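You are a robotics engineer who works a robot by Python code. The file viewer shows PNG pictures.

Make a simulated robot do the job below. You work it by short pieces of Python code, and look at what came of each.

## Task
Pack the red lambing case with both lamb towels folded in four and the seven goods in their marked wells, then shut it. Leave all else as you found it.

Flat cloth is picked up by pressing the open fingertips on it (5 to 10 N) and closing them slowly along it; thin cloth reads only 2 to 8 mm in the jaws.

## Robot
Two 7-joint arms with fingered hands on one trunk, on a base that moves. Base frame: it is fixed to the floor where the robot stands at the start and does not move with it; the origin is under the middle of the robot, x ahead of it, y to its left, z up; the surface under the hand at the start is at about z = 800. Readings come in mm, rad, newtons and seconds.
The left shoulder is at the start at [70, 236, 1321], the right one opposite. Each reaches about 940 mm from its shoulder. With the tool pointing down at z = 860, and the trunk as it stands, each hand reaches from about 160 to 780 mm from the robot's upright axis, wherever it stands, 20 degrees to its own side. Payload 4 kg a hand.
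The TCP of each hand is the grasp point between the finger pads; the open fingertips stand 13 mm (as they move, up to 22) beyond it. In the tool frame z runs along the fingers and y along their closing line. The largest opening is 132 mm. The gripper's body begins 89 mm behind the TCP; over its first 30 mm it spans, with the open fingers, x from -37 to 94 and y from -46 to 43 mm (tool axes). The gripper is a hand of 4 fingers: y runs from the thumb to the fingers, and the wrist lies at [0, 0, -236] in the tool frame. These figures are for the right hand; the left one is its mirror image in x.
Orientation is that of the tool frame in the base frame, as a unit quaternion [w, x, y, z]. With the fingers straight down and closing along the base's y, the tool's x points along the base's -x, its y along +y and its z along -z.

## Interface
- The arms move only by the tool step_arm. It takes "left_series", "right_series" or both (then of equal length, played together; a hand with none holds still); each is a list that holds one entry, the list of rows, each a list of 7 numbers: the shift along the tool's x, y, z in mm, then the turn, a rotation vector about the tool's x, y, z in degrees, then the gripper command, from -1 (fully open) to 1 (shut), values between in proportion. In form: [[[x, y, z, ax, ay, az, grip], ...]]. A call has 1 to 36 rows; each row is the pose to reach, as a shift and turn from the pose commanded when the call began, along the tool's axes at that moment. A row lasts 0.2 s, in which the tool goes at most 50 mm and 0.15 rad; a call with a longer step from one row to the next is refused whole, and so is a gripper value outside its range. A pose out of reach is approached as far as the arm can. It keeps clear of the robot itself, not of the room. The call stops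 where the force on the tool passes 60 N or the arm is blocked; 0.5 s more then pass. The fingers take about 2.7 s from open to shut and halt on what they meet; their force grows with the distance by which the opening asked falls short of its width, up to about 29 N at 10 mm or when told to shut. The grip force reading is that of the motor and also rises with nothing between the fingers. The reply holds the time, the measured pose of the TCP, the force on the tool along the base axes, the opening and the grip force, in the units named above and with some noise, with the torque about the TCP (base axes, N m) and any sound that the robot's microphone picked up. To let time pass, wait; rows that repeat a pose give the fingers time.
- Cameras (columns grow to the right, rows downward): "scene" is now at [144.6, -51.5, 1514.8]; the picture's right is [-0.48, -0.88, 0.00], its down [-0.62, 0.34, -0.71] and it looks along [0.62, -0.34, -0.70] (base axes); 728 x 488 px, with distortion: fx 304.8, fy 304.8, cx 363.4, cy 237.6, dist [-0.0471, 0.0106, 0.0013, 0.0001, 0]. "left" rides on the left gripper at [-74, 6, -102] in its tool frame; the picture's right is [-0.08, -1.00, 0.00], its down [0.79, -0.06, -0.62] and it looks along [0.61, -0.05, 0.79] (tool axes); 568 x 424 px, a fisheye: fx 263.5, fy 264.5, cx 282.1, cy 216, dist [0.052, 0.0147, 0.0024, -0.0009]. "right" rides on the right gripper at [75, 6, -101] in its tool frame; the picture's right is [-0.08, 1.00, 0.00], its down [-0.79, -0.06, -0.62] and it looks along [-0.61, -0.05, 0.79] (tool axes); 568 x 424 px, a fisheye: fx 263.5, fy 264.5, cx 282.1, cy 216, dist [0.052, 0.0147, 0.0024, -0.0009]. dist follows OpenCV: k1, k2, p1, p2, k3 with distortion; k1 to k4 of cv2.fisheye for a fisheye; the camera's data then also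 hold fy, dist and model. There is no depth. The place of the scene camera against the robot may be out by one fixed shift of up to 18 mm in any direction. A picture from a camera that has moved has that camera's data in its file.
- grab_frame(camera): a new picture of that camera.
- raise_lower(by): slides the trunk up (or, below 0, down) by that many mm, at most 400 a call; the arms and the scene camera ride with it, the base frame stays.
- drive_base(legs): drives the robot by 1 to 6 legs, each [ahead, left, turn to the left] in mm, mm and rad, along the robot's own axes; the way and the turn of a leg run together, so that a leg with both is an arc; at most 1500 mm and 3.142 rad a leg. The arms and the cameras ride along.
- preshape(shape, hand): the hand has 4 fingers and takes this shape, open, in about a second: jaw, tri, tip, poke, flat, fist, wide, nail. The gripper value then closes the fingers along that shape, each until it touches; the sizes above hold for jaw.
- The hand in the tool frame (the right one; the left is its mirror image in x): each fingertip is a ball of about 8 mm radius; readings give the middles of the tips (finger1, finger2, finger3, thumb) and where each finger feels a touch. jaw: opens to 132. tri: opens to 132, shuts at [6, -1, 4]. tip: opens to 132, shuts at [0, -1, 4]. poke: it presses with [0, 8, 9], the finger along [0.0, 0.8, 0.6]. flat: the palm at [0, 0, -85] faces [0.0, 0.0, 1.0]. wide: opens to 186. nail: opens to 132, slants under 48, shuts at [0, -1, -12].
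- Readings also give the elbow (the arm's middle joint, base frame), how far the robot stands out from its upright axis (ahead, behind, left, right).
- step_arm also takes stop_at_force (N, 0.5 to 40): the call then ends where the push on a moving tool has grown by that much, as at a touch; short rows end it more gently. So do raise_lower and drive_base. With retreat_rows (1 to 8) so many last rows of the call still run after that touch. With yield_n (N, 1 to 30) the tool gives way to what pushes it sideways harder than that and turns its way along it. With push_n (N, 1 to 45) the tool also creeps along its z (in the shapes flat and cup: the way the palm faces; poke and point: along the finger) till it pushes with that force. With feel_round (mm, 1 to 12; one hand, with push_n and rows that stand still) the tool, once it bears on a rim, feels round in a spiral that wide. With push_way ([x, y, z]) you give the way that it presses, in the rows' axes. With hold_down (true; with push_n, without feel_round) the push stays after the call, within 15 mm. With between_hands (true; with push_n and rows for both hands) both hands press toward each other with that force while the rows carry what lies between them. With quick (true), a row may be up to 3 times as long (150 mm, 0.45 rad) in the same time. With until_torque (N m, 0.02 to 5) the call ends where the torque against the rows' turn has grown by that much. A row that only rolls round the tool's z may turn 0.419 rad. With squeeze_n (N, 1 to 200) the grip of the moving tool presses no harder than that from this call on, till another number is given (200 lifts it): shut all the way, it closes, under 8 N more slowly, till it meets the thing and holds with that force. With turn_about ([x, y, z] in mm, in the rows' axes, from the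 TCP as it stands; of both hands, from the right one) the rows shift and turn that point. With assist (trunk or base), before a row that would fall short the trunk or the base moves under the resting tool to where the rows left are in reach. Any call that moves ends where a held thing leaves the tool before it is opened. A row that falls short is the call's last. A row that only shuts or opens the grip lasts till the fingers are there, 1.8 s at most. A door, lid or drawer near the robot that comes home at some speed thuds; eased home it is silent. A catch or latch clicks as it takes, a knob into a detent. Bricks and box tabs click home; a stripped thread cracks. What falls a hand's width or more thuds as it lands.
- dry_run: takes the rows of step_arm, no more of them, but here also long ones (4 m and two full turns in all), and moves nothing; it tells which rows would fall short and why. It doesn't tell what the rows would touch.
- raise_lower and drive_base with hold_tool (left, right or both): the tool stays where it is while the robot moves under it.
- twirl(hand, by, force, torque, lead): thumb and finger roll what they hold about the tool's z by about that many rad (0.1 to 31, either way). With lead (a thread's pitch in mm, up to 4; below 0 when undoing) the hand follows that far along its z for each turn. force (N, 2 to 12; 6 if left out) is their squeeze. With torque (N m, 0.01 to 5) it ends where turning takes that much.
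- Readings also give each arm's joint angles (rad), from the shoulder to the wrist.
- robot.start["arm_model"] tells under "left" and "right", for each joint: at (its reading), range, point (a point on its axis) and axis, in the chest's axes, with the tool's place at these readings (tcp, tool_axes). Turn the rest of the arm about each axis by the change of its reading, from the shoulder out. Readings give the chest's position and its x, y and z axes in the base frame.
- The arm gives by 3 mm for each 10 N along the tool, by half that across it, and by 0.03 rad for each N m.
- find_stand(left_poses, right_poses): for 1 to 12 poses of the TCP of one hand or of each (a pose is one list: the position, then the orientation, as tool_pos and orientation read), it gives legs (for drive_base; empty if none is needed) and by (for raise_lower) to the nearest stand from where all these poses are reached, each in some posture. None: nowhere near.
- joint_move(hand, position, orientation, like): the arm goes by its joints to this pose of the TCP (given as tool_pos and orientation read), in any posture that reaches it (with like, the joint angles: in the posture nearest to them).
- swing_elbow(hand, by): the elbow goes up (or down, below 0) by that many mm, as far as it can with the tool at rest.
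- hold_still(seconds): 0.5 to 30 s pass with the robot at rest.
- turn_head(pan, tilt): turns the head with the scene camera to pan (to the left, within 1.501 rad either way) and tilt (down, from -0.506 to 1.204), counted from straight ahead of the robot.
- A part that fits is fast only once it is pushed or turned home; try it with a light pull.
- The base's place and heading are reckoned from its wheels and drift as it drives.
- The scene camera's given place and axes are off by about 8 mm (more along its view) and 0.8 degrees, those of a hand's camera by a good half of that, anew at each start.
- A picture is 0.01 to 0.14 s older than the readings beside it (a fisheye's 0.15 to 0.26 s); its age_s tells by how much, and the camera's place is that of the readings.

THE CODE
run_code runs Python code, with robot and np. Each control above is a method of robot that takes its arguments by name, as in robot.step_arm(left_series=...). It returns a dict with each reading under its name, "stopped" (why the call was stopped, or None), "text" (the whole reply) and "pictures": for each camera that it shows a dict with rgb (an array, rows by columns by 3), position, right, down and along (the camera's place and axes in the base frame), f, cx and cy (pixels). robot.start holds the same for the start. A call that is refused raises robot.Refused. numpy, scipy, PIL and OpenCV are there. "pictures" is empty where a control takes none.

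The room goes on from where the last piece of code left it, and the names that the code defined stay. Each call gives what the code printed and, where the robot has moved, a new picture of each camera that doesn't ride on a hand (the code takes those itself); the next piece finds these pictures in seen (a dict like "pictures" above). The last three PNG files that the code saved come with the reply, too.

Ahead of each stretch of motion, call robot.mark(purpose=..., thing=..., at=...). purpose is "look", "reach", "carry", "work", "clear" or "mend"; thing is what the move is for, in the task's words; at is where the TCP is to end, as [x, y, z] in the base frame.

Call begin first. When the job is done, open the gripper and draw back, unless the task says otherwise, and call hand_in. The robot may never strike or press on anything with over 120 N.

Request:
begin()

```text
The code runs in /workdir/runs/start0.
time_s: 0.0
left_tool_pos: [485.0, -8.9, 1143.2]
left_orientation: [0.0, 0.0, 1.0, 0.001]
left_wrist_force: [0.3, 0.4, 1.2]
left_moment: [0.01, 0.0, -0.01]
left_finger_gap: 131.7
left_gripper_force: 0.0
left_shape: jaw
left_fingertips: [[-23.0, 73.3, 3.9], [0.3, 74.6, 4.6], [22.7, 74.0, 5.4], [-0.2, -75.8, 3.6]]
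left_joint angles: [2.342, 0.084, -2.126, 1.763, -0.953, 0.665, -1.47]
left_elbow: [329.1, 239.2, 1551.2]
right_tool_pos: [488.4, -470.4, 1109.3]
right_orientation: [0.0, -0.001, 1.0, 0.0]
right_wrist_force: [0.1, -1.7, 0.0]
right_moment: [-0.03, 0.0, -0.02]
right_finger_gap: 132.0
right_gripper_force: 0.0
right_shape: jaw
right_fingertips: [[22.5, 74.3, 4.5], [0.5, 74.2, 5.2], [-23.2, 73.8, 5.1], [0.2, -74.8, 3.2]]
right_joint angles: [-0.426, 2.447, 0.005, 1.806, -0.803, 0.623, 0.7]
right_elbow: [209.8, -457.4, 1550.4]
trunk travel left (down, up): [-800.0, 140.0]
robot x, y, heading: [3.0, -1.4, 0.0]
stands out: [586.0, 288.0, 308.0, 558.0]
chest position: [4.1, -1.7, 1320.8]
chest axes: [[1.0, 0.0, -0.0033], [0.0, 1.0, 0.0016], [0.0033, -0.0016, 1.0]]
head pan, tilt: [-0.501, 0.775]
at 0 s; pictures: scene
```

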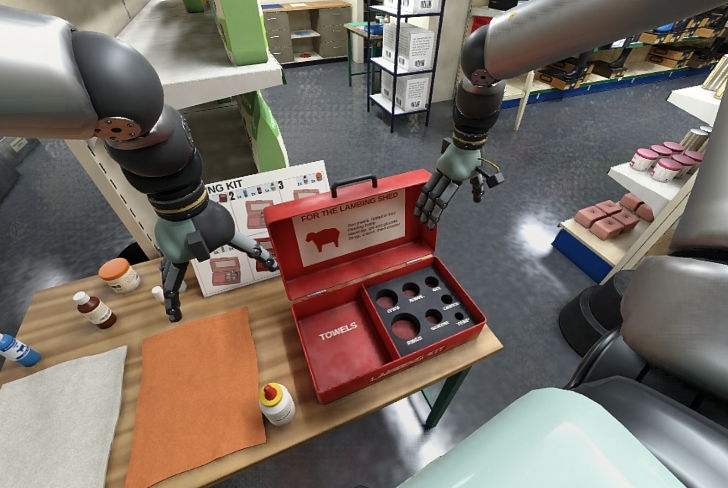

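```python
import numpy as np, cv2, json
from PIL import Image
print(robot.start.keys())
for k,v in robot.start.items():
    if k not in('pictures','text'): print(k, v)
def save(p,name,scale=2,crop=None):
    im=Image.fromarray(p['rgb'])
    if crop: im=im.crop(crop)
    im=im.resize((im.width*scale,im.height*scale),Image.LANCZOS); im.save(name)
r=robot.grab_frame(camera='scene'); print(r.keys()); P0=r['pictures']['scene']; print({k:v for k,v in P0.items() if k!='rgb'})
save(P0,'s0.png',3,(180,140,520,420))
L0=robot.grab_frame(camera='left')['pictures']['left']; save(L0,'l0.png')
R0=robot.grab_frame(camera='right')['pictures']['right']; save(R0,'r0.png')
print({k:v for k,v in L0.items() if k!='rgb'})
```

```text
dict_keys(['stopped', 'text', 'time_s', 'left_tool_pos', 'left_orientation', 'left_wrist_force', 'left_moment', 'left_finger_gap', 'left_gripper_force', 'left_shape', 'left_fingertips', 'left_joint angles', 'left_elbow', 'right_tool_pos', 'right_orientation', 'right_wrist_force', 'right_moment', 'right_finger_gap', 'right_gripper_force', 'right_shape', 'right_fingertips', 'right_joint angles', 'right_elbow', 'trunk travel left (down, up)', 'robot x, y, heading', 'stands out', 'chest position', 'chest axes', 'head pan, tilt', 'pictures', 'arm_model'])
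stopped None
time_s 0.0
left_tool_pos [485.0, -8.9, 1143.2]
left_orientation [0.0, 0.0, 1.0, 0.001]
left_wrist_force [0.3, 0.4, 1.2]
left_moment [0.01, 0.0, -0.01]
left_finger_gap 131.7
left_gripper_force 0.0
left_shape jaw
left_fingertips [[-23.0, 73.3, 3.9], [0.3, 74.6, 4.6], [22.7, 74.0, 5.4], [-0.2, -75.8, 3.6]]
left_joint angles [2.342, 0.084, -2.126, 1.763, -0.953, 0.665, -1.47]
left_elbow [329.1, 239.2, 1551.2]
right_tool_pos [488.4, -470.4, 1109.3]
right_orientation [0.0, -0.001, 1.0, 0.0]
right_wrist_force [0.1, -1.7, 0.0]
right_moment [-0.03, 0.0, -0.02]
right_finger_gap 132.0
right_gripper_force 0.0
right_shape jaw
right_fingertips [[22.5, 74.3, 4.5], [0.5, 74.2, 5.2], [-23.2, 73.8, 5.1], [0.2, -74.8, 3.2]]
right_joint angles [-0.426, 2.447, 0.005, 1.806, -0.803, 0.623, 0.7]
right_elbow [209.8, -457.4, 1550.4]
trunk travel left (down, up) [-800.0, 140.0]
robot x, y, heading [3.0, -1.4, 0.0]
stands out [586.0, 288.0, 308.0, 558.0]
chest position [4.1, -1.7, 1320.8]
chest axes [[1.0, 0.0, -0.0033], [0.0, 1.0, 0.0016], [0.0033, -0.0016, 1.0]]
head pan, tilt [-0.501, 0.775]
arm_model {'left': {'at': [2.34188, 0.0836, -2.12599, 1.76296, -0.95243, 0.66514, -1.46869], 'range': [[-1.15192, 2.96706], [-0.40143, 2.56563], [-2.56563, 2.56563], [0.03491, 2.51327], [-1.46608, 1.46608], [-2.00713, 2.00713], [-3.00197, 3.00197]], 'point': [[65.6, 164.3, 0.2], [65.6, 237.6, 0.1], [139.9, 246.4, 72.7], [326.2, 240.4, 231.9], [427.9, 0.4, 124.5], [476.4, -4.7, 63.1], [476.7, -4.8, 8.1]], 'axis': [[0.0, -1.0, 0.0016], [-0.6993, 0.0011, 0.7149], [-0.7124, -0.0846, -0.6967], [0.5628, 0.5242, -0.6391], [-0.7793, 0.0788, -0.6216], [0.1018, 0.9948, -0.0015], [-0.0055, 0.0021, 1.0]], 'slides': [False, False, False, False, False, False, False], 'tcp': [477.7, -5.2, -173.3], 'tool_axes':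 [[-1.0, -0.0001, -0.0055], [-0.0001, 1.0, -0.0021], [0.0055, -0.0021, -1.0]]}, 'right': {'at': [-0.42656, 2.4473, 0.00593, 1.80607, -0.80355, 0.62256, 0.69988], 'range': [[-1.15192, 2.96706], [-0.40143, 2.56563], [-2.56563, 2.56563], [0.03491, 2.51327], [-1.46608, 1.46608], [-2.00713, 2.00713], [-3.00197, 3.00197]], 'point': [[65.6, -160.2, 0.8], [65.6, -233.4, 0.9], [98.5, -300.0, 74.0], [203.9, -455.2, 231.8], [448.5, -431.9, 93.5], [478.3, -467.0, 30.0], [478.6, -467.1, -25.0]], 'axis': [[0.0, -1.0, 0.0016], [-0.9118, 0.0007, 0.4107], [0.3156, -0.6388, 0.7017], [0.2574, 0.7694, 0.5846], [0.5198, -0.6203, 0.5875], [0.765, 0.644, 0.0031], [0.0058, -0.0022, -1.0]], 'slides': [False, False, False, False, False, False, False], 'tcp': [479.7, -467.5, -206.3], 'tool_axes': [[-1.0, 0.0003, -0.0058], [0.0003, 1.0, -0.0022], [0.0058, -0.0022, -1.0]]}}
dict_keys(['stopped', 'text', 'taken', 'pictures'])
{'position': array([ 144.6,  -51.5, 1514.8]), 'right': array([-4.809e-01, -8.768e-01,  2.000e-04]), 'down': array([-0.6158,  0.3376, -0.7119]), 'along': array([ 0.6241, -0.3425, -0.7022]), 'f': 304.8, 'cx': 363.4, 'cy': 237.6, 'fy': 304.8, 'dist': array([-0.0471,  0.0106,  0.0013,  0.0001,  0.    ]), 'model': 'radial', 'age_s': 0.02}
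{'position': array([ 558.7,   -3.2, 1246.1]), 'right': array([ 0.076 , -0.9971, -0.0018]), 'down': array([-0.7836, -0.0609,  0.6183]), 'along': array([-0.6166, -0.0456, -0.7859]), 'f': 263.5, 'cx': 282.1, 'cy': 216.0, 'fy': 264.5, 'dist': array([ 0.052 ,  0.0147,  0.0024, -0.0009]), 'model': 'fisheye', 'age_s': 0.235}
at 0 s; pictures: s0.png, l0.png, r0.png
```

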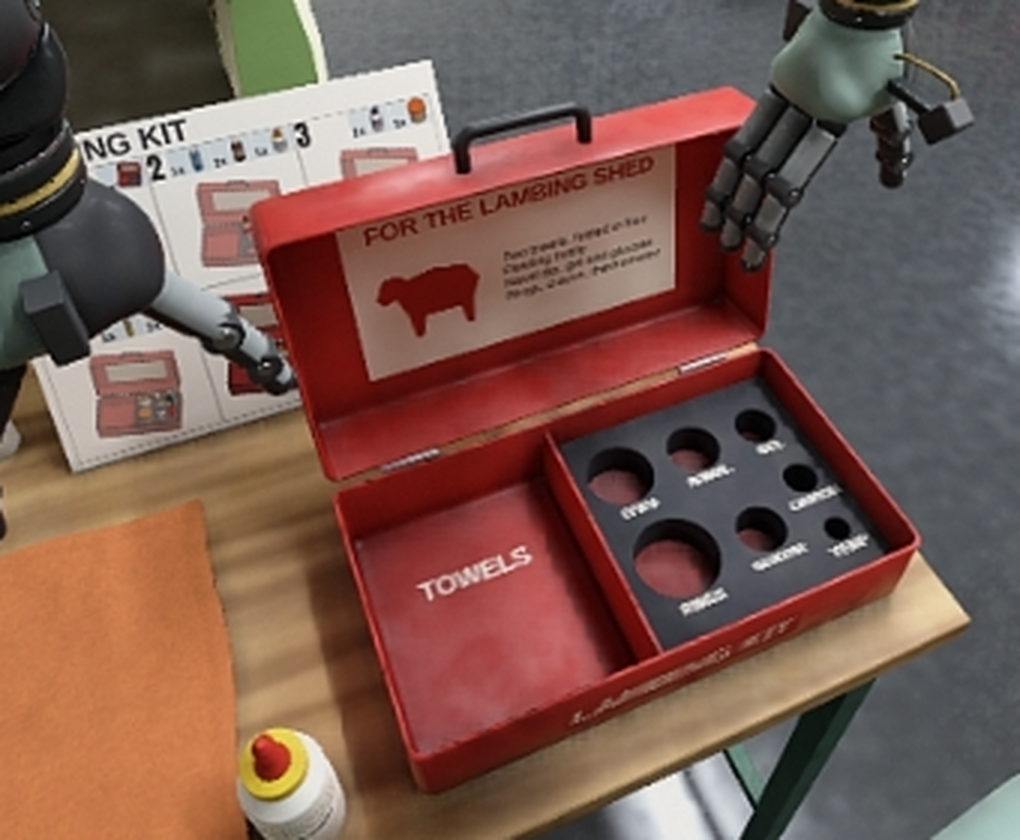

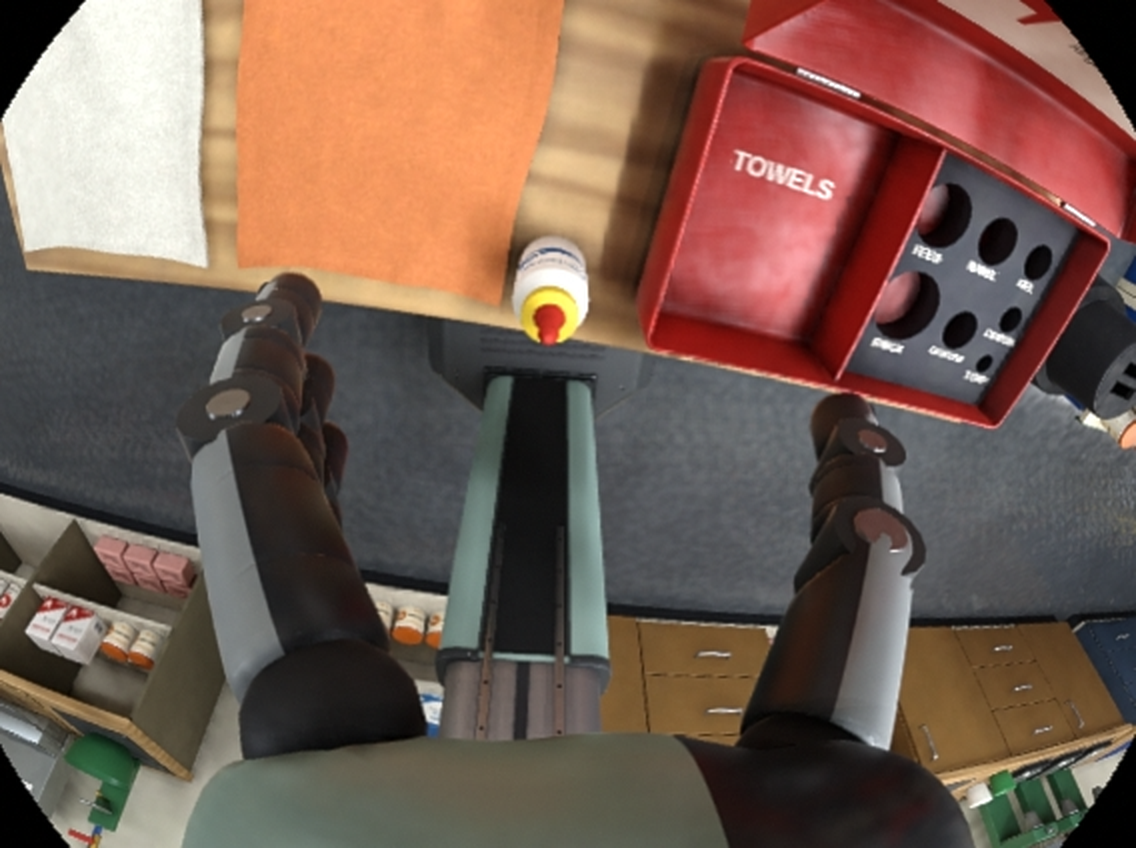

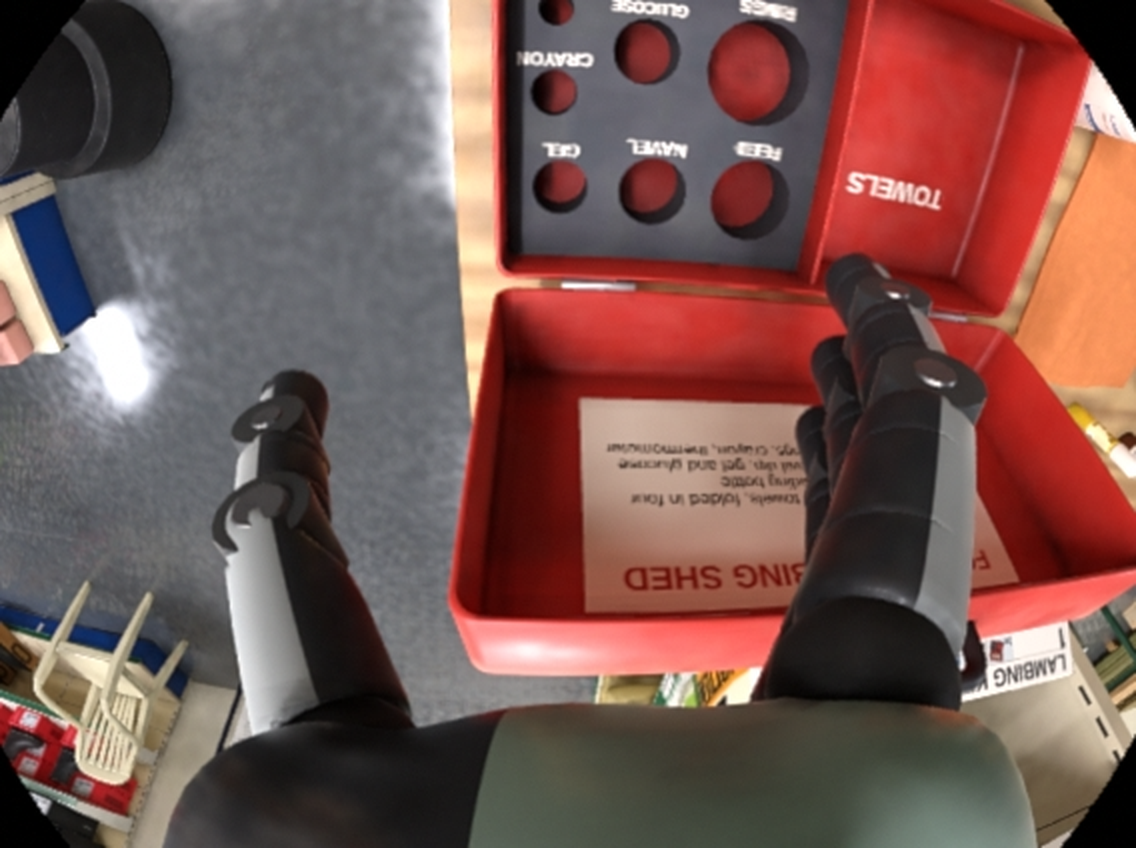

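```python
robot.mark(purpose='look',thing='towels and goods on the table',at=[485,-9,1143])
r=robot.turn_head(pan=0.25,tilt=0.85)
print(r['text'])
P1=robot.grab_frame(camera='scene')['pictures']['scene']; print({k:v for k,v in P1.items() if k!='rgb'})
save(P1,'s1.png',2)
```

```text
time_s: 1.5
left_tool_pos: [484.6, -9.2, 1143.5]
left_orientation: [0.0, 0.0, 1.0, 0.001]
left_wrist_force: [-0.2, -0.2, 0.6]
left_moment: [0.0, 0.03, -0.04]
left_finger_gap: 131.7
left_gripper_force: 0.1
left_shape: jaw
left_fingertips: [[-23.0, 73.3, 3.9], [0.3, 74.6, 4.6], [22.7, 74.0, 5.4], [-0.2, -75.8, 3.6]]
left_joint angles: [2.342, 0.082, -2.126, 1.763, -0.953, 0.667, -1.468]
left_elbow: [329.1, 239.2, 1551.2]
right_tool_pos: [487.9, -470.7, 1109.0]
right_orientation: [-0.001, -0.001, 1.0, 0.0]
right_wrist_force: [0.6, -0.2, 0.6]
right_moment: [0.0, 0.0, 0.05]
right_finger_gap: 132.0
right_gripper_force: 0.1
right_shape: jaw
right_fingertips: [[22.5, 74.3, 4.5], [0.5, 74.2, 5.2], [-23.2, 73.8, 5.1], [0.2, -74.8, 3.2]]
right_joint angles: [-0.426, 2.447, 0.005, 1.806, -0.803, 0.623, 0.698]
right_elbow: [209.8, -457.4, 1550.4]
trunk travel left (down, up): [-800.0, 140.0]
robot x, y, heading: [3.0, -1.4, 0.0]
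stands out: [585.0, 288.0, 308.0, 558.0]
chest position: [4.1, -1.7, 1320.8]
chest axes: [[1.0, 0.0, -0.0033], [0.0, 1.0, 0.0016], [0.0033, -0.0016, 1.0]]
head pan, tilt: [0.25, 0.85]
{'position': array([ 149.1,   21.6, 1507.4]), 'right': array([ 0.2467, -0.9691, -0.0024]), 'down': array([-0.73  , -0.1842, -0.6581]), 'along': array([ 0.6373,  0.1641, -0.7529]), 'f': 304.8, 'cx': 363.4, 'cy': 237.6, 'fy': 304.8, 'dist': array([-0.0471,  0.0106,  0.0013,  0.0001,  0.    ]), 'model': 'radial', 'age_s': 0.048}
at 2 s; pictures: scene, s1.png
```

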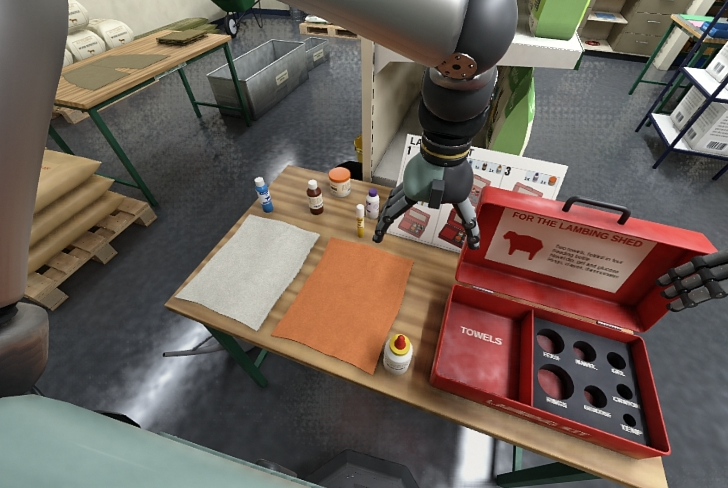

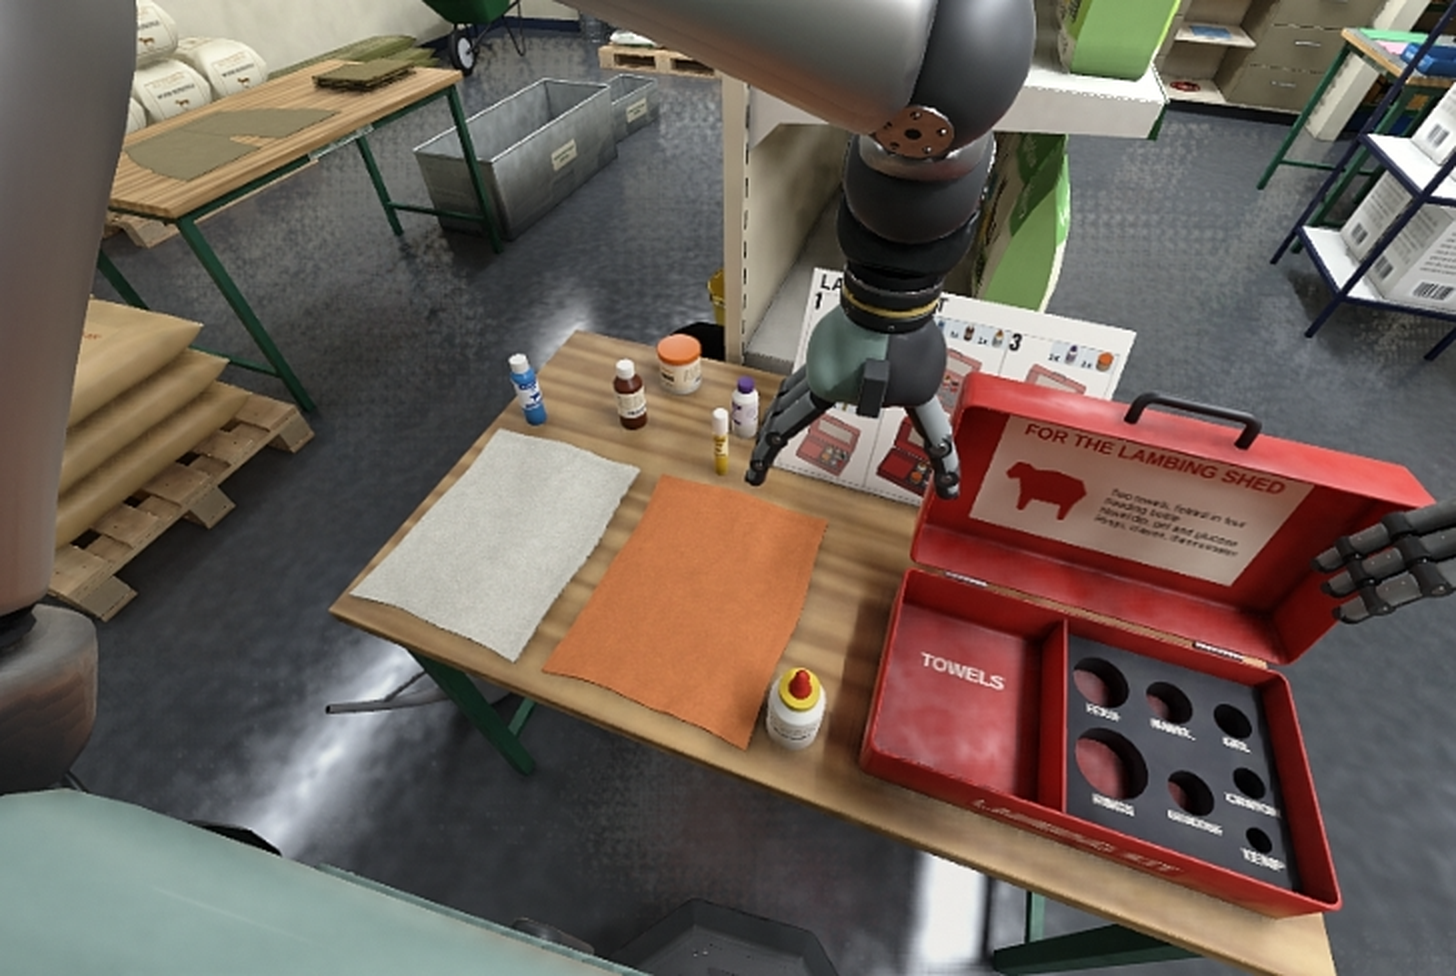

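```python
from scipy.spatial.transform import Rotation as Rot
def K(p): return np.array([[p['f'],0,p['cx']],[0,p.get('fy',p['f']),p['cy']],[0,0,1.]])
def Rm(p):
    M=np.array([p['right'],p['down'],p['along']],float).T
    U,_,Vt=np.linalg.svd(M); return U@Vt
def ray(p,u,v):
    pt=np.array([[[u,v]]],float)
    if p.get('model')=='fisheye': q=cv2.fisheye.undistortPoints(pt,K(p),np.array(p['dist'],float))[0,0]
    else: q=cv2.undistortPointsIter(pt,K(p),np.array(p['dist'],float),None,None,(3,50,1e-9))[0,0]
    d=Rm(p)@np.array([q[0],q[1],1.]); return np.array(p['position'],float),d/np.linalg.norm(d)
def onz(p,u,v,z):
    o,d=ray(p,u,v); return o+d*(z-o[2])/d[2]
def proj(p,X):
    X=np.atleast_2d(np.array(X,float)); c=(X-p['position'])@Rm(p)
    if p.get('model')=='fisheye':
        r=np.hypot(c[:,0],c[:,1]); th=np.arctan2(r,c[:,2]); k=p['dist']
        td=th*(1+k[0]*th**2+k[1]*th**4+k[2]*th**6+k[3]*th**8); s=td/np.maximum(r,1e-9)
        return np.c_[p['f']*c[:,0]*s+p['cx'],p['fy']*c[:,1]*s+p['cy']]
    q,_=cv2.projectPoints(c.reshape(-1,1,3),np.zeros(3),np.zeros(3),K(p),np.array(p['dist'],float)); return q[:,0]
def tri(obs):
    A=np.zeros((3,3));b=np.zeros(3);rs=[]
    for p,u,v in obs:
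        o,d=ray(p,u,v);M=np.eye(3)-np.outer(d,d);A+=M;b+=M@o;rs.append((o,M))
    X=np.linalg.solve(A,b); return X,[round(float(np.linalg.norm(M@(X-o))),1) for o,M in rs]
def ortho(p,z,x0,x1,y0,y1,res=1.0,name=None,grid=50):
    # top view: up = +x, left = +y
    xs=np.arange(x1,x0,-res); ys=np.arange(y1,y0,-res)
    X,Y=np.meshgrid(xs,ys,indexing='ij'); pts=np.c_[X.ravel(),Y.ravel(),np.full(X.size,z)]
    uv=proj(p,pts).reshape(len(xs),len(ys),2).astype(np.float32)
    im=cv2.remap(p['rgb'],uv[...,0],uv[...,1],cv2.INTER_CUBIC)
    if name:
        o=im.copy()
        if grid:
            for x in np.arange(np.ceil(x0/grid)*grid,x1,grid):
                rr=int(round((x1-x)/res)); ov=o.copy(); cv2.line(ov,(0,rr),(o.shape[1],rr),(0,255,255),1); o=cv2.addWeighted(ov,.35,o,.65,0); cv2.putText(o,str(int(x)),(2,rr-2),0,.4,(0,255,255),1)
            for y in np.arange(np.ceil(y0/grid)*grid,y1,grid):
                cc=int(round((y1-y)/res)); ov=o.copy(); cv2.line(ov,(cc,0),(cc,o.shape[0]),(0,255,255),1); o=cv2.addWeighted(ov,.35,o,.65,0); cv2.putText(o,str(int(y)),(cc+2,12),0,.4,(0,255,255),1)
        Image.fromarray(o).save(name)
    return im
def zoom(p,name,box,s=6,step=10):
    im=np.array(Image.fromarray(p['rgb']).crop(box).resize(((box[2]-box[0])*s,(box[3]-box[1])*s),Image.BICUBIC))
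    if step:
        for u in range((box[0]//step+1)*step,box[2],step):
            c=int((u-box[0]+.5)*s); cv2.line(im,(c,0),(c,8),(0,255,255),1); 
            if u%(2*step)==0: cv2.putText(im,str(u),(c-12,20),0,.4,(0,255,255),1)
        for v in range((box[1]//step+1)*step,box[3],step):
            c=int((v-box[1]+.5)*s); cv2.line(im,(0,c),(8,c),(0,255,255),1)
            if v%(2*step)==0: cv2.putText(im,str(v),(10,c+4),0,.4,(0,255,255),1)
    Image.fromarray(im).save(name)
def avg(cam,n=6):
    ps=[robot.grab_frame(camera=cam)['pictures'][cam] for i in range(n)]
    p=dict(ps[-1]); p['rgb']=np.clip(np.mean([q['rgb'].astype(float) for q in ps],0)+.5,0,255).astype(np.uint8)
    for k in('position','right','down','along'): p[k]=np.mean([q[k] for q in ps],0)
    return p
P1=avg('scene')
ortho(P1,800,150,900,-600,700,1.0,'o1.png')
zoom(P1,'z1.png',(240,150,420,260),7)
zoom(P0,'z0.png',(0,140,340,380),4)
```

```text
at 2 s; pictures: o1.png, z1.png, z0.png
```

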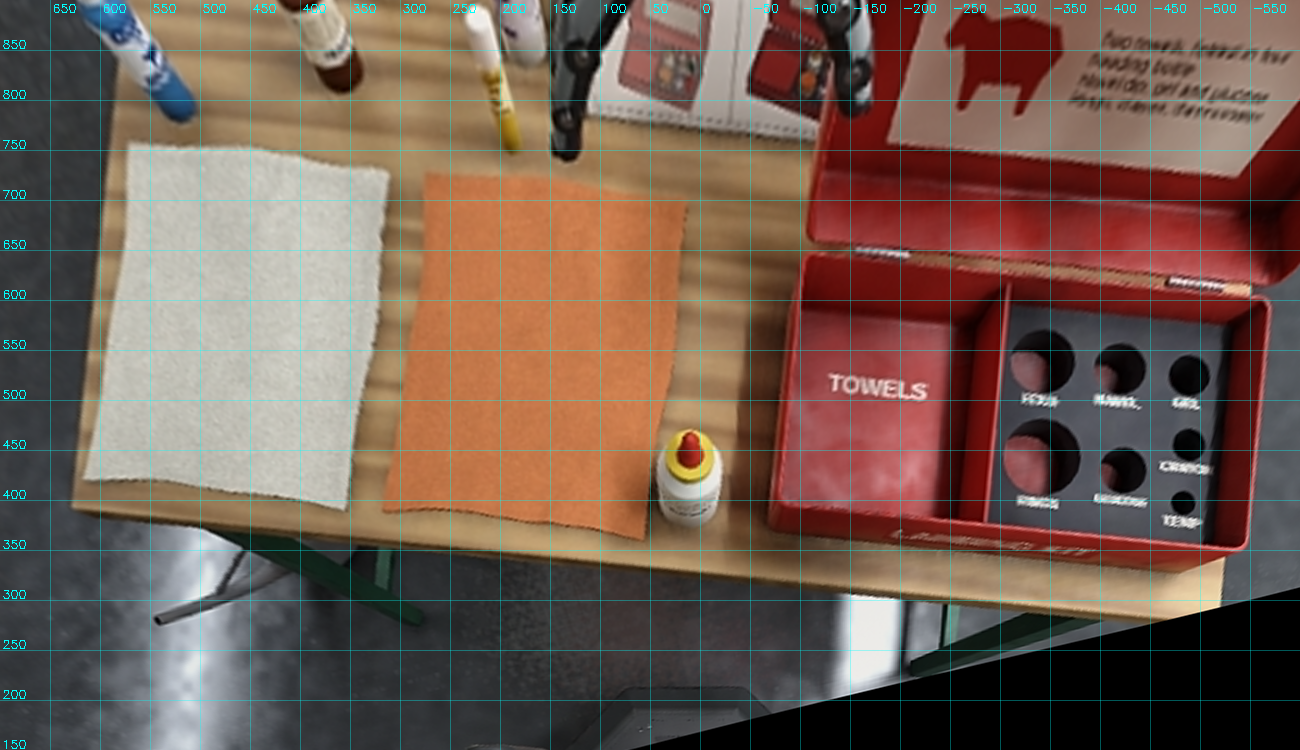

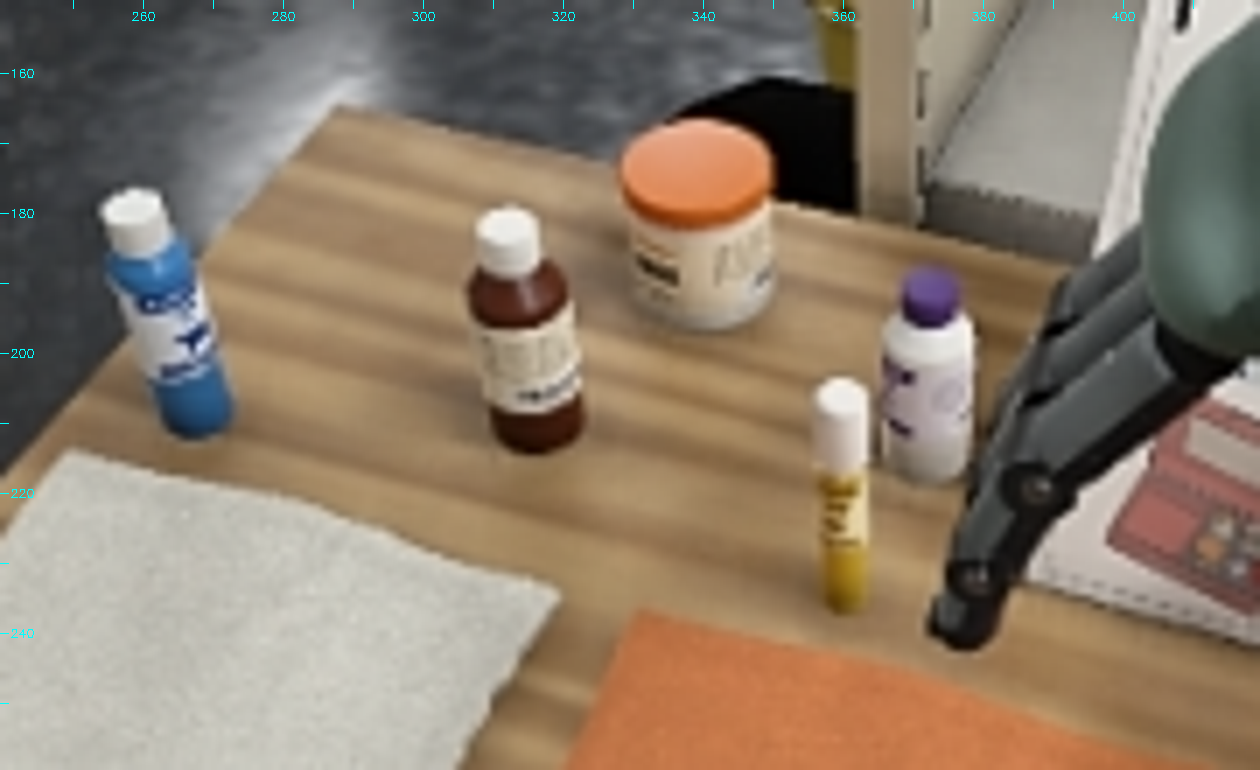

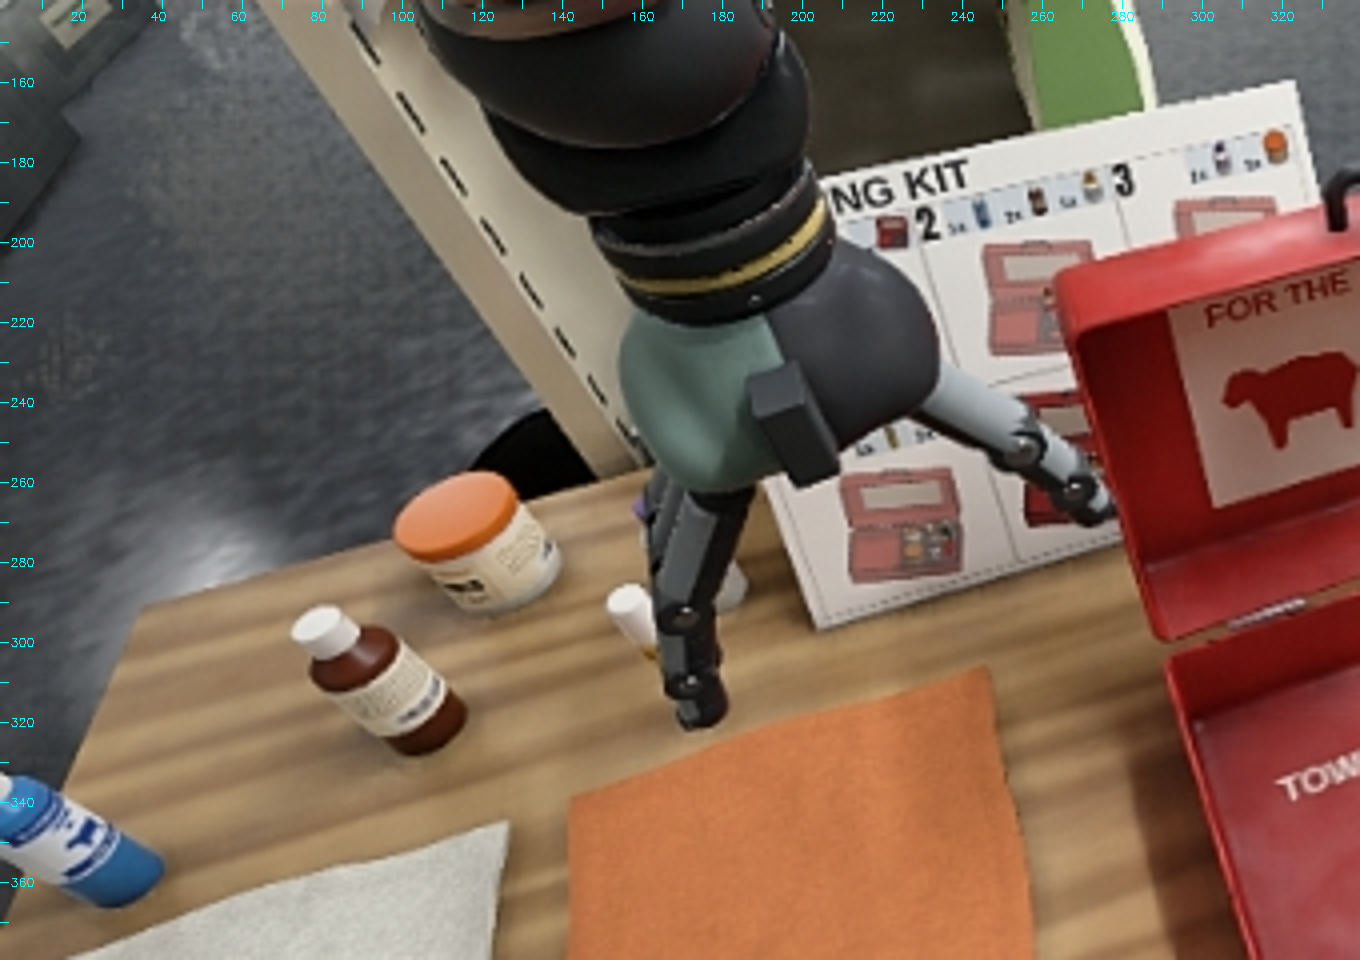

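```python
L0=avg('left'); R0=avg('right')
zoom(R0,'a.png',(230,0,568,200),4)
zoom(L0,'b.png',(300,0,568,230),5)
zoom(R0,'c.png',(400,150,568,424),4)
print({k:v for k,v in R0.items() if k!='rgb'})
```

```text
{'position': array([ 411.8, -465.2, 1209.5]), 'right': array([7.890e-02, 9.969e-01, 5.000e-04]), 'down': array([ 0.7859, -0.0626,  0.615 ]), 'along': array([ 0.6132, -0.0481, -0.7885]), 'f': 263.5, 'cx': 282.1, 'cy': 216.0, 'fy': 264.5, 'dist': array([ 0.052 ,  0.0147,  0.0024, -0.0009]), 'model': 'fisheye', 'age_s': 0.221}
at 2 s; pictures: a.png, b.png, c.png
```

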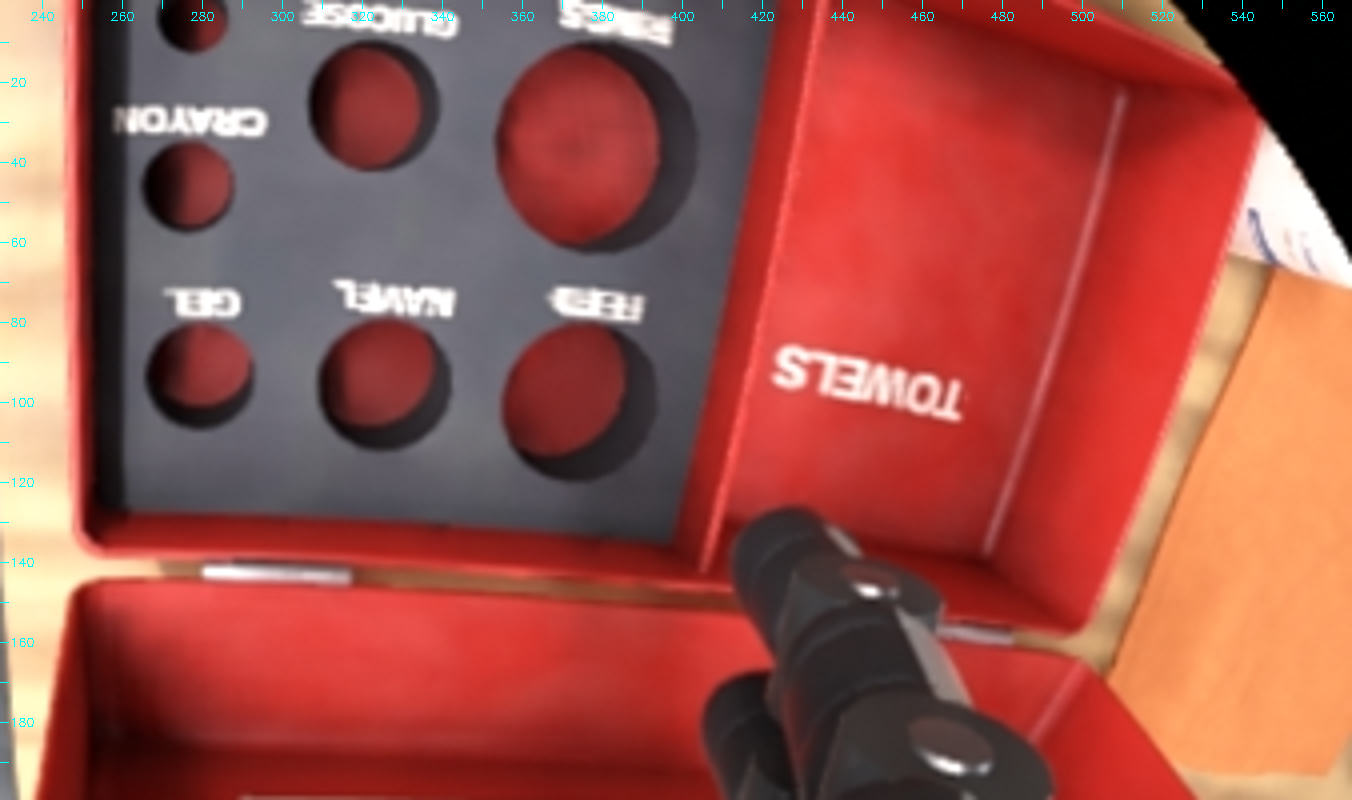

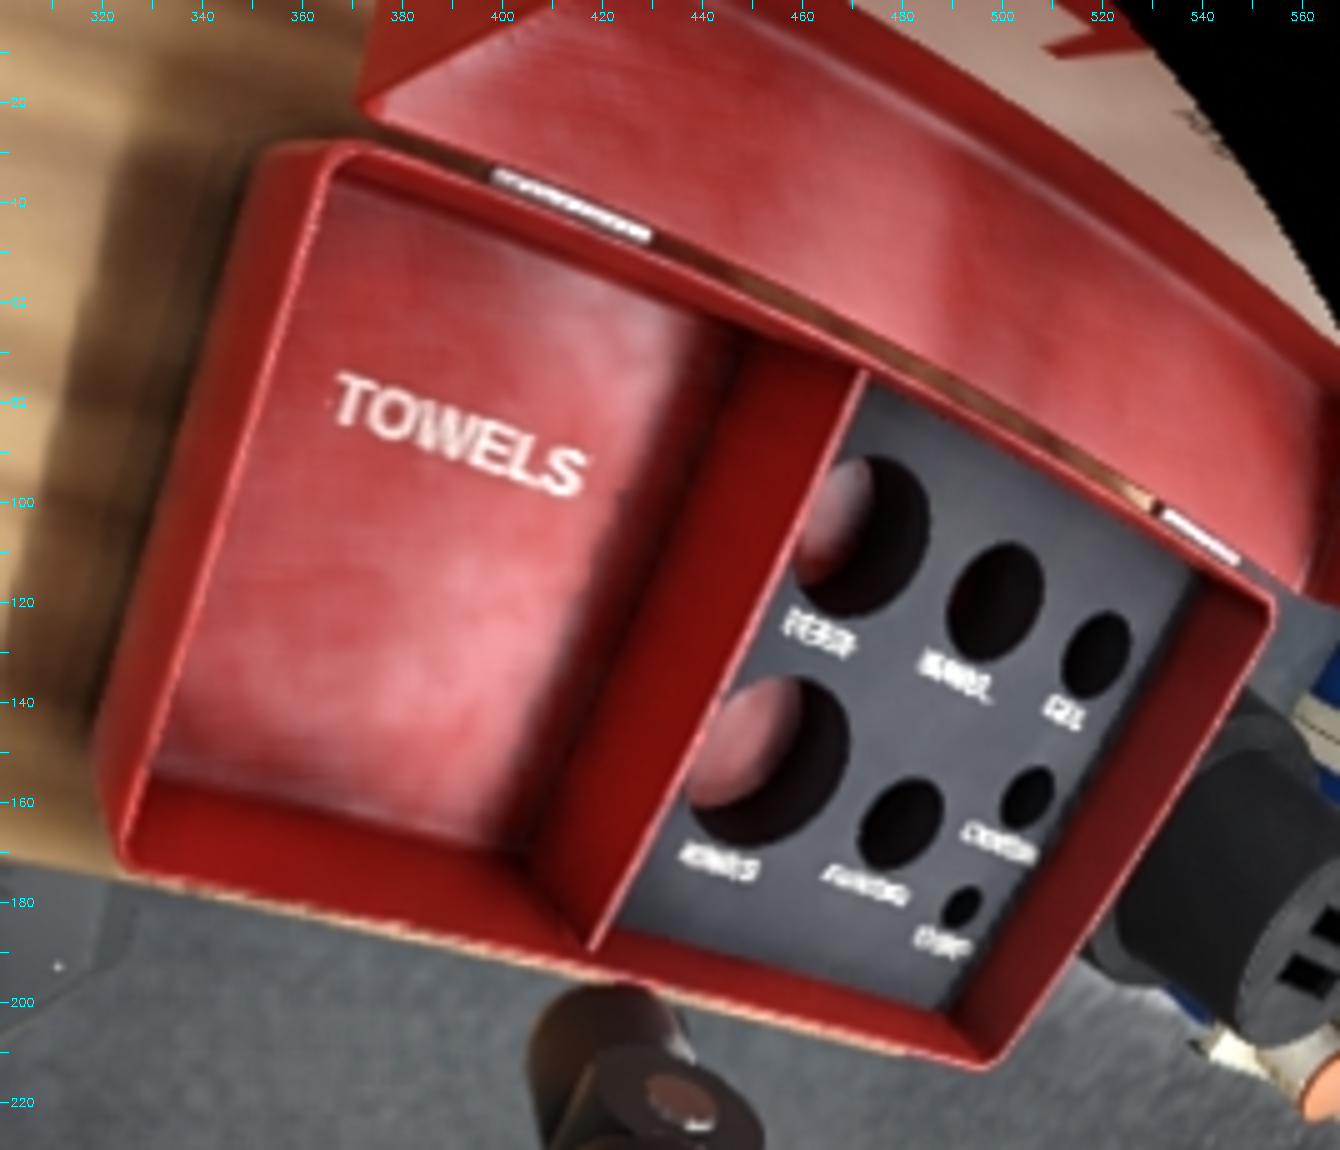

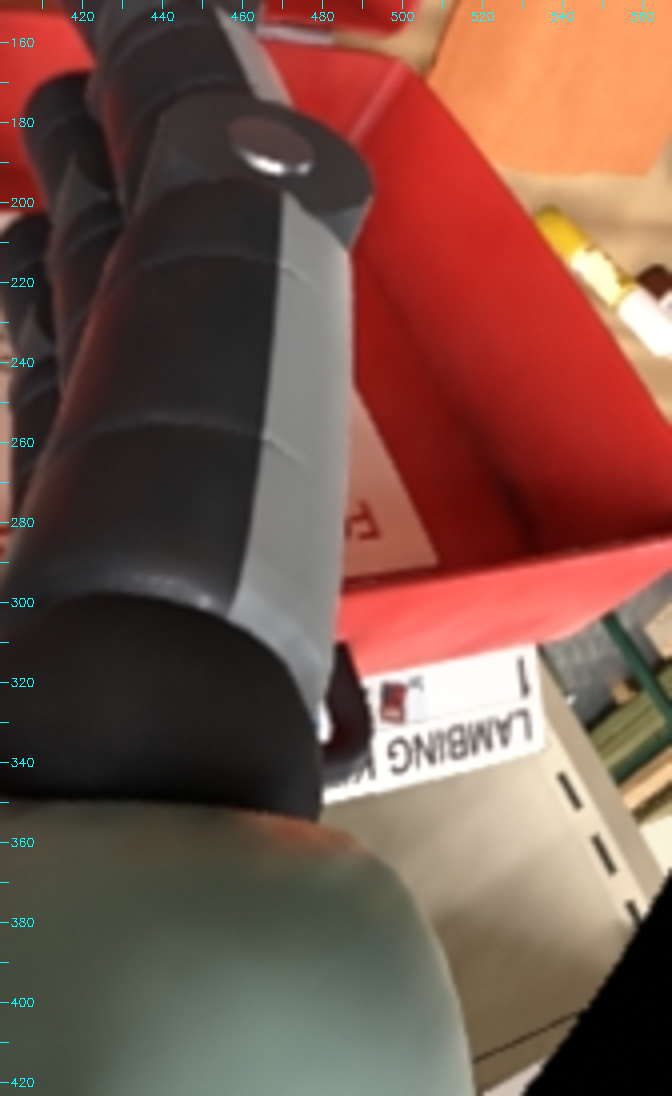

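```python
def zp(box,s,x,y): return box[0]+(x+.5)/s-.5, box[1]+(y+.5)/s-.5
ra=lambda x,y:(R0,)+zp((230,0),4,x,y)
lb=lambda x,y:(L0,)+zp((300,0),5,x,y)
F={'GEL':[ra(201,375),lb(1097,655)],'NAVEL':[ra(385,385),lb(996,602)],'CRAYON':[ra(189,187),lb(1028,797)],'GLUC':[ra(374,106),lb(902,824)],
'hR0':[ra(204,571),lb(1238,560)],'hR1':[ra(352,578),lb(1163,513)],'hL1':[ra(1012,636),lb(494,174)],'divB':[ra(706,570),lb(864,372)]}
for k,o in F.items(): 
    X,e=tri(o); print(k,X.round(1),e)
zoom(P1,'a.png',(420,170,728,470),4)
zoom(P0,'b.png',(250,160,510,420),5)
```

```text
GEL [ 487.  -473.7  838.9] [1.2, 1.2]
NAVEL [ 494.6 -410.4  837.9] [1.0, 1.0]
CRAYON [ 422.9 -472.3  838.3] [1.6, 1.6]
GLUC [ 399.9 -411.4  837.5] [1.6, 1.6]
hR0 [ 543.6 -477.2  880.8] [1.0, 1.0]
hR1 [ 549.  -428.2  881.3] [1.2, 1.2]
hL1 [ 581.1 -154.   876.2] [1.0, 1.0]
divB [ 557.3 -294.9  865.7] [0.4, 0.4]
at 2 s; pictures: a.png, b.png
```

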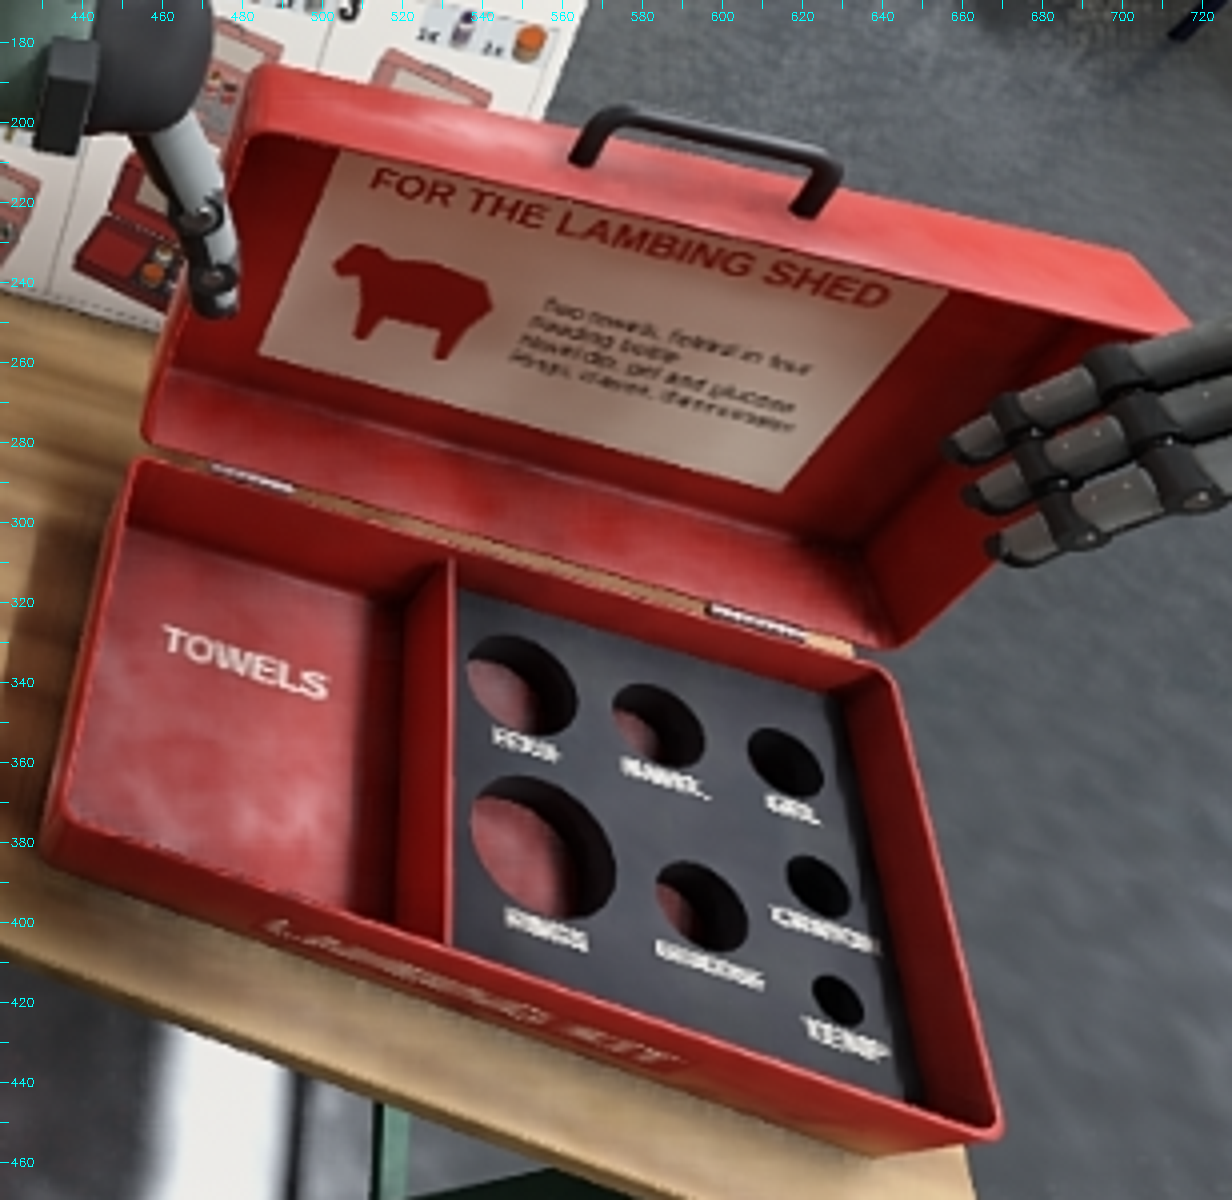

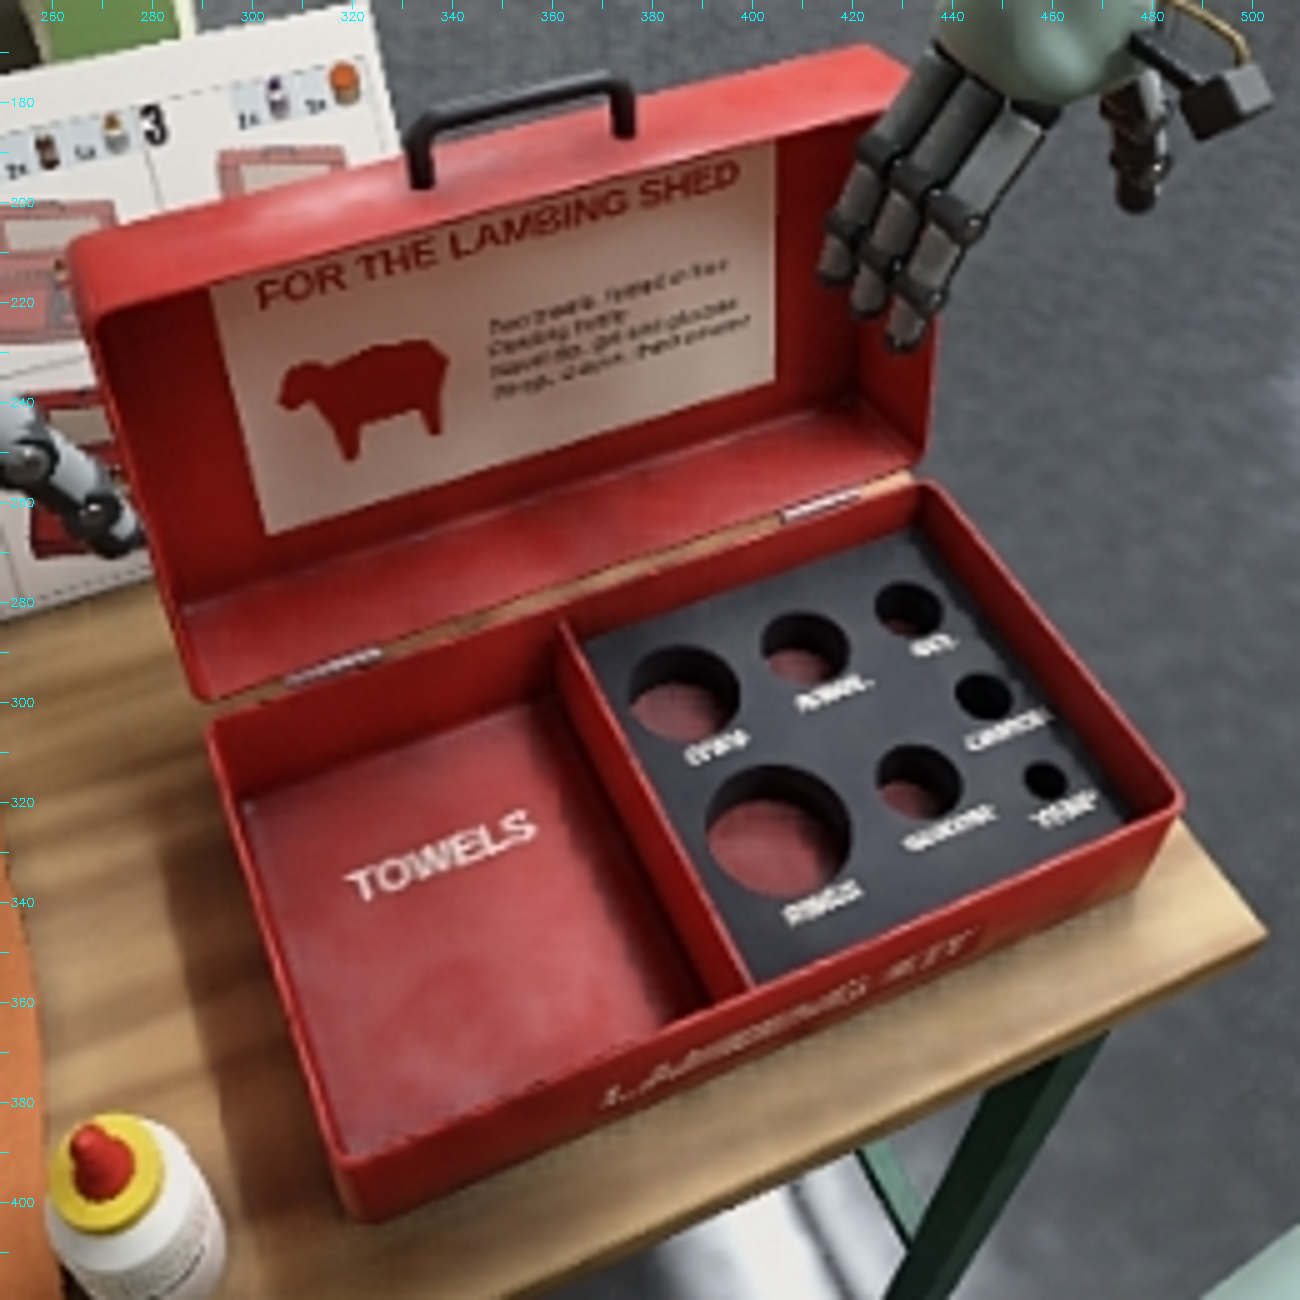

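```python
def Q2R(q): return Rot.from_quat([q[1],q[2],q[3],q[0]]).as_matrix()
def R2Q(R): q=Rot.from_matrix(R).as_quat(); return [q[3],q[0],q[1],q[2]]
def pose(r,h): return np.array(r[h+'_tool_pos'],float),Q2R(r[h+'_orientation'])
def tips(r,h):
    p,R=pose(r,h); return p+np.array(r[h+'_fingertips'])@R.T
def over(p,name,box,s,pts=(),rad=None,lines=()):
    im=np.array(Image.fromarray(p['rgb']).crop(box).resize(((box[2]-box[0])*s,(box[3]-box[1])*s),Image.BICUBIC))
    T=lambda uv:((uv-np.array(box[:2])+.5)*s-.5)
    for X in pts:
        X=np.array(X,float); c=T(proj(p,X)[0])
        if rad:
            d=X-p['position']; d/=np.linalg.norm(d); a=np.cross(d,[0.1,0.2,1]); a/=np.linalg.norm(a); b=np.cross(d,a); t=np.linspace(0,2*np.pi,40)[:,None]
            cv2.polylines(im,[(T(proj(p,X+rad*(np.cos(t)*a+np.sin(t)*b)))*16).astype(np.int32)],True,(0,255,0),1,cv2.LINE_AA,4)
        cv2.circle(im,tuple(int(x) for x in c.round()),2,(0,255,255),-1)
    for L in lines:
        cv2.polylines(im,[(T(proj(p,L))*16).astype(np.int32)],False,(0,255,0),1,cv2.LINE_AA,4)
    if name: Image.fromarray(im).save(name)
    return im
S0=r
tl,tr=tips(r,'left'),tips(r,'right')
a=over(P1,None,(360,190,500,270),7,tl,8); b=over(P1,None,(640,240,728,320),7,tr,8)
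Image.fromarray(np.hstack([a,b])).save('a.png')
a=over(P0,None,(150,240,290,330),7,tl,8); b=over(P0,None,(400,160,500,250),7,tr,8)
Image.fromarray(np.hstack([a,b])).save('b.png')
a=over(L0,None,(100,120,470,260),4,tl,8); b=over(R0,None,(100,110,470,250),4,tr,8)
Image.fromarray(np.vstack([a,b])).save('c.png')
```

```text
at 2 s; pictures: a.png, b.png, c.png
```

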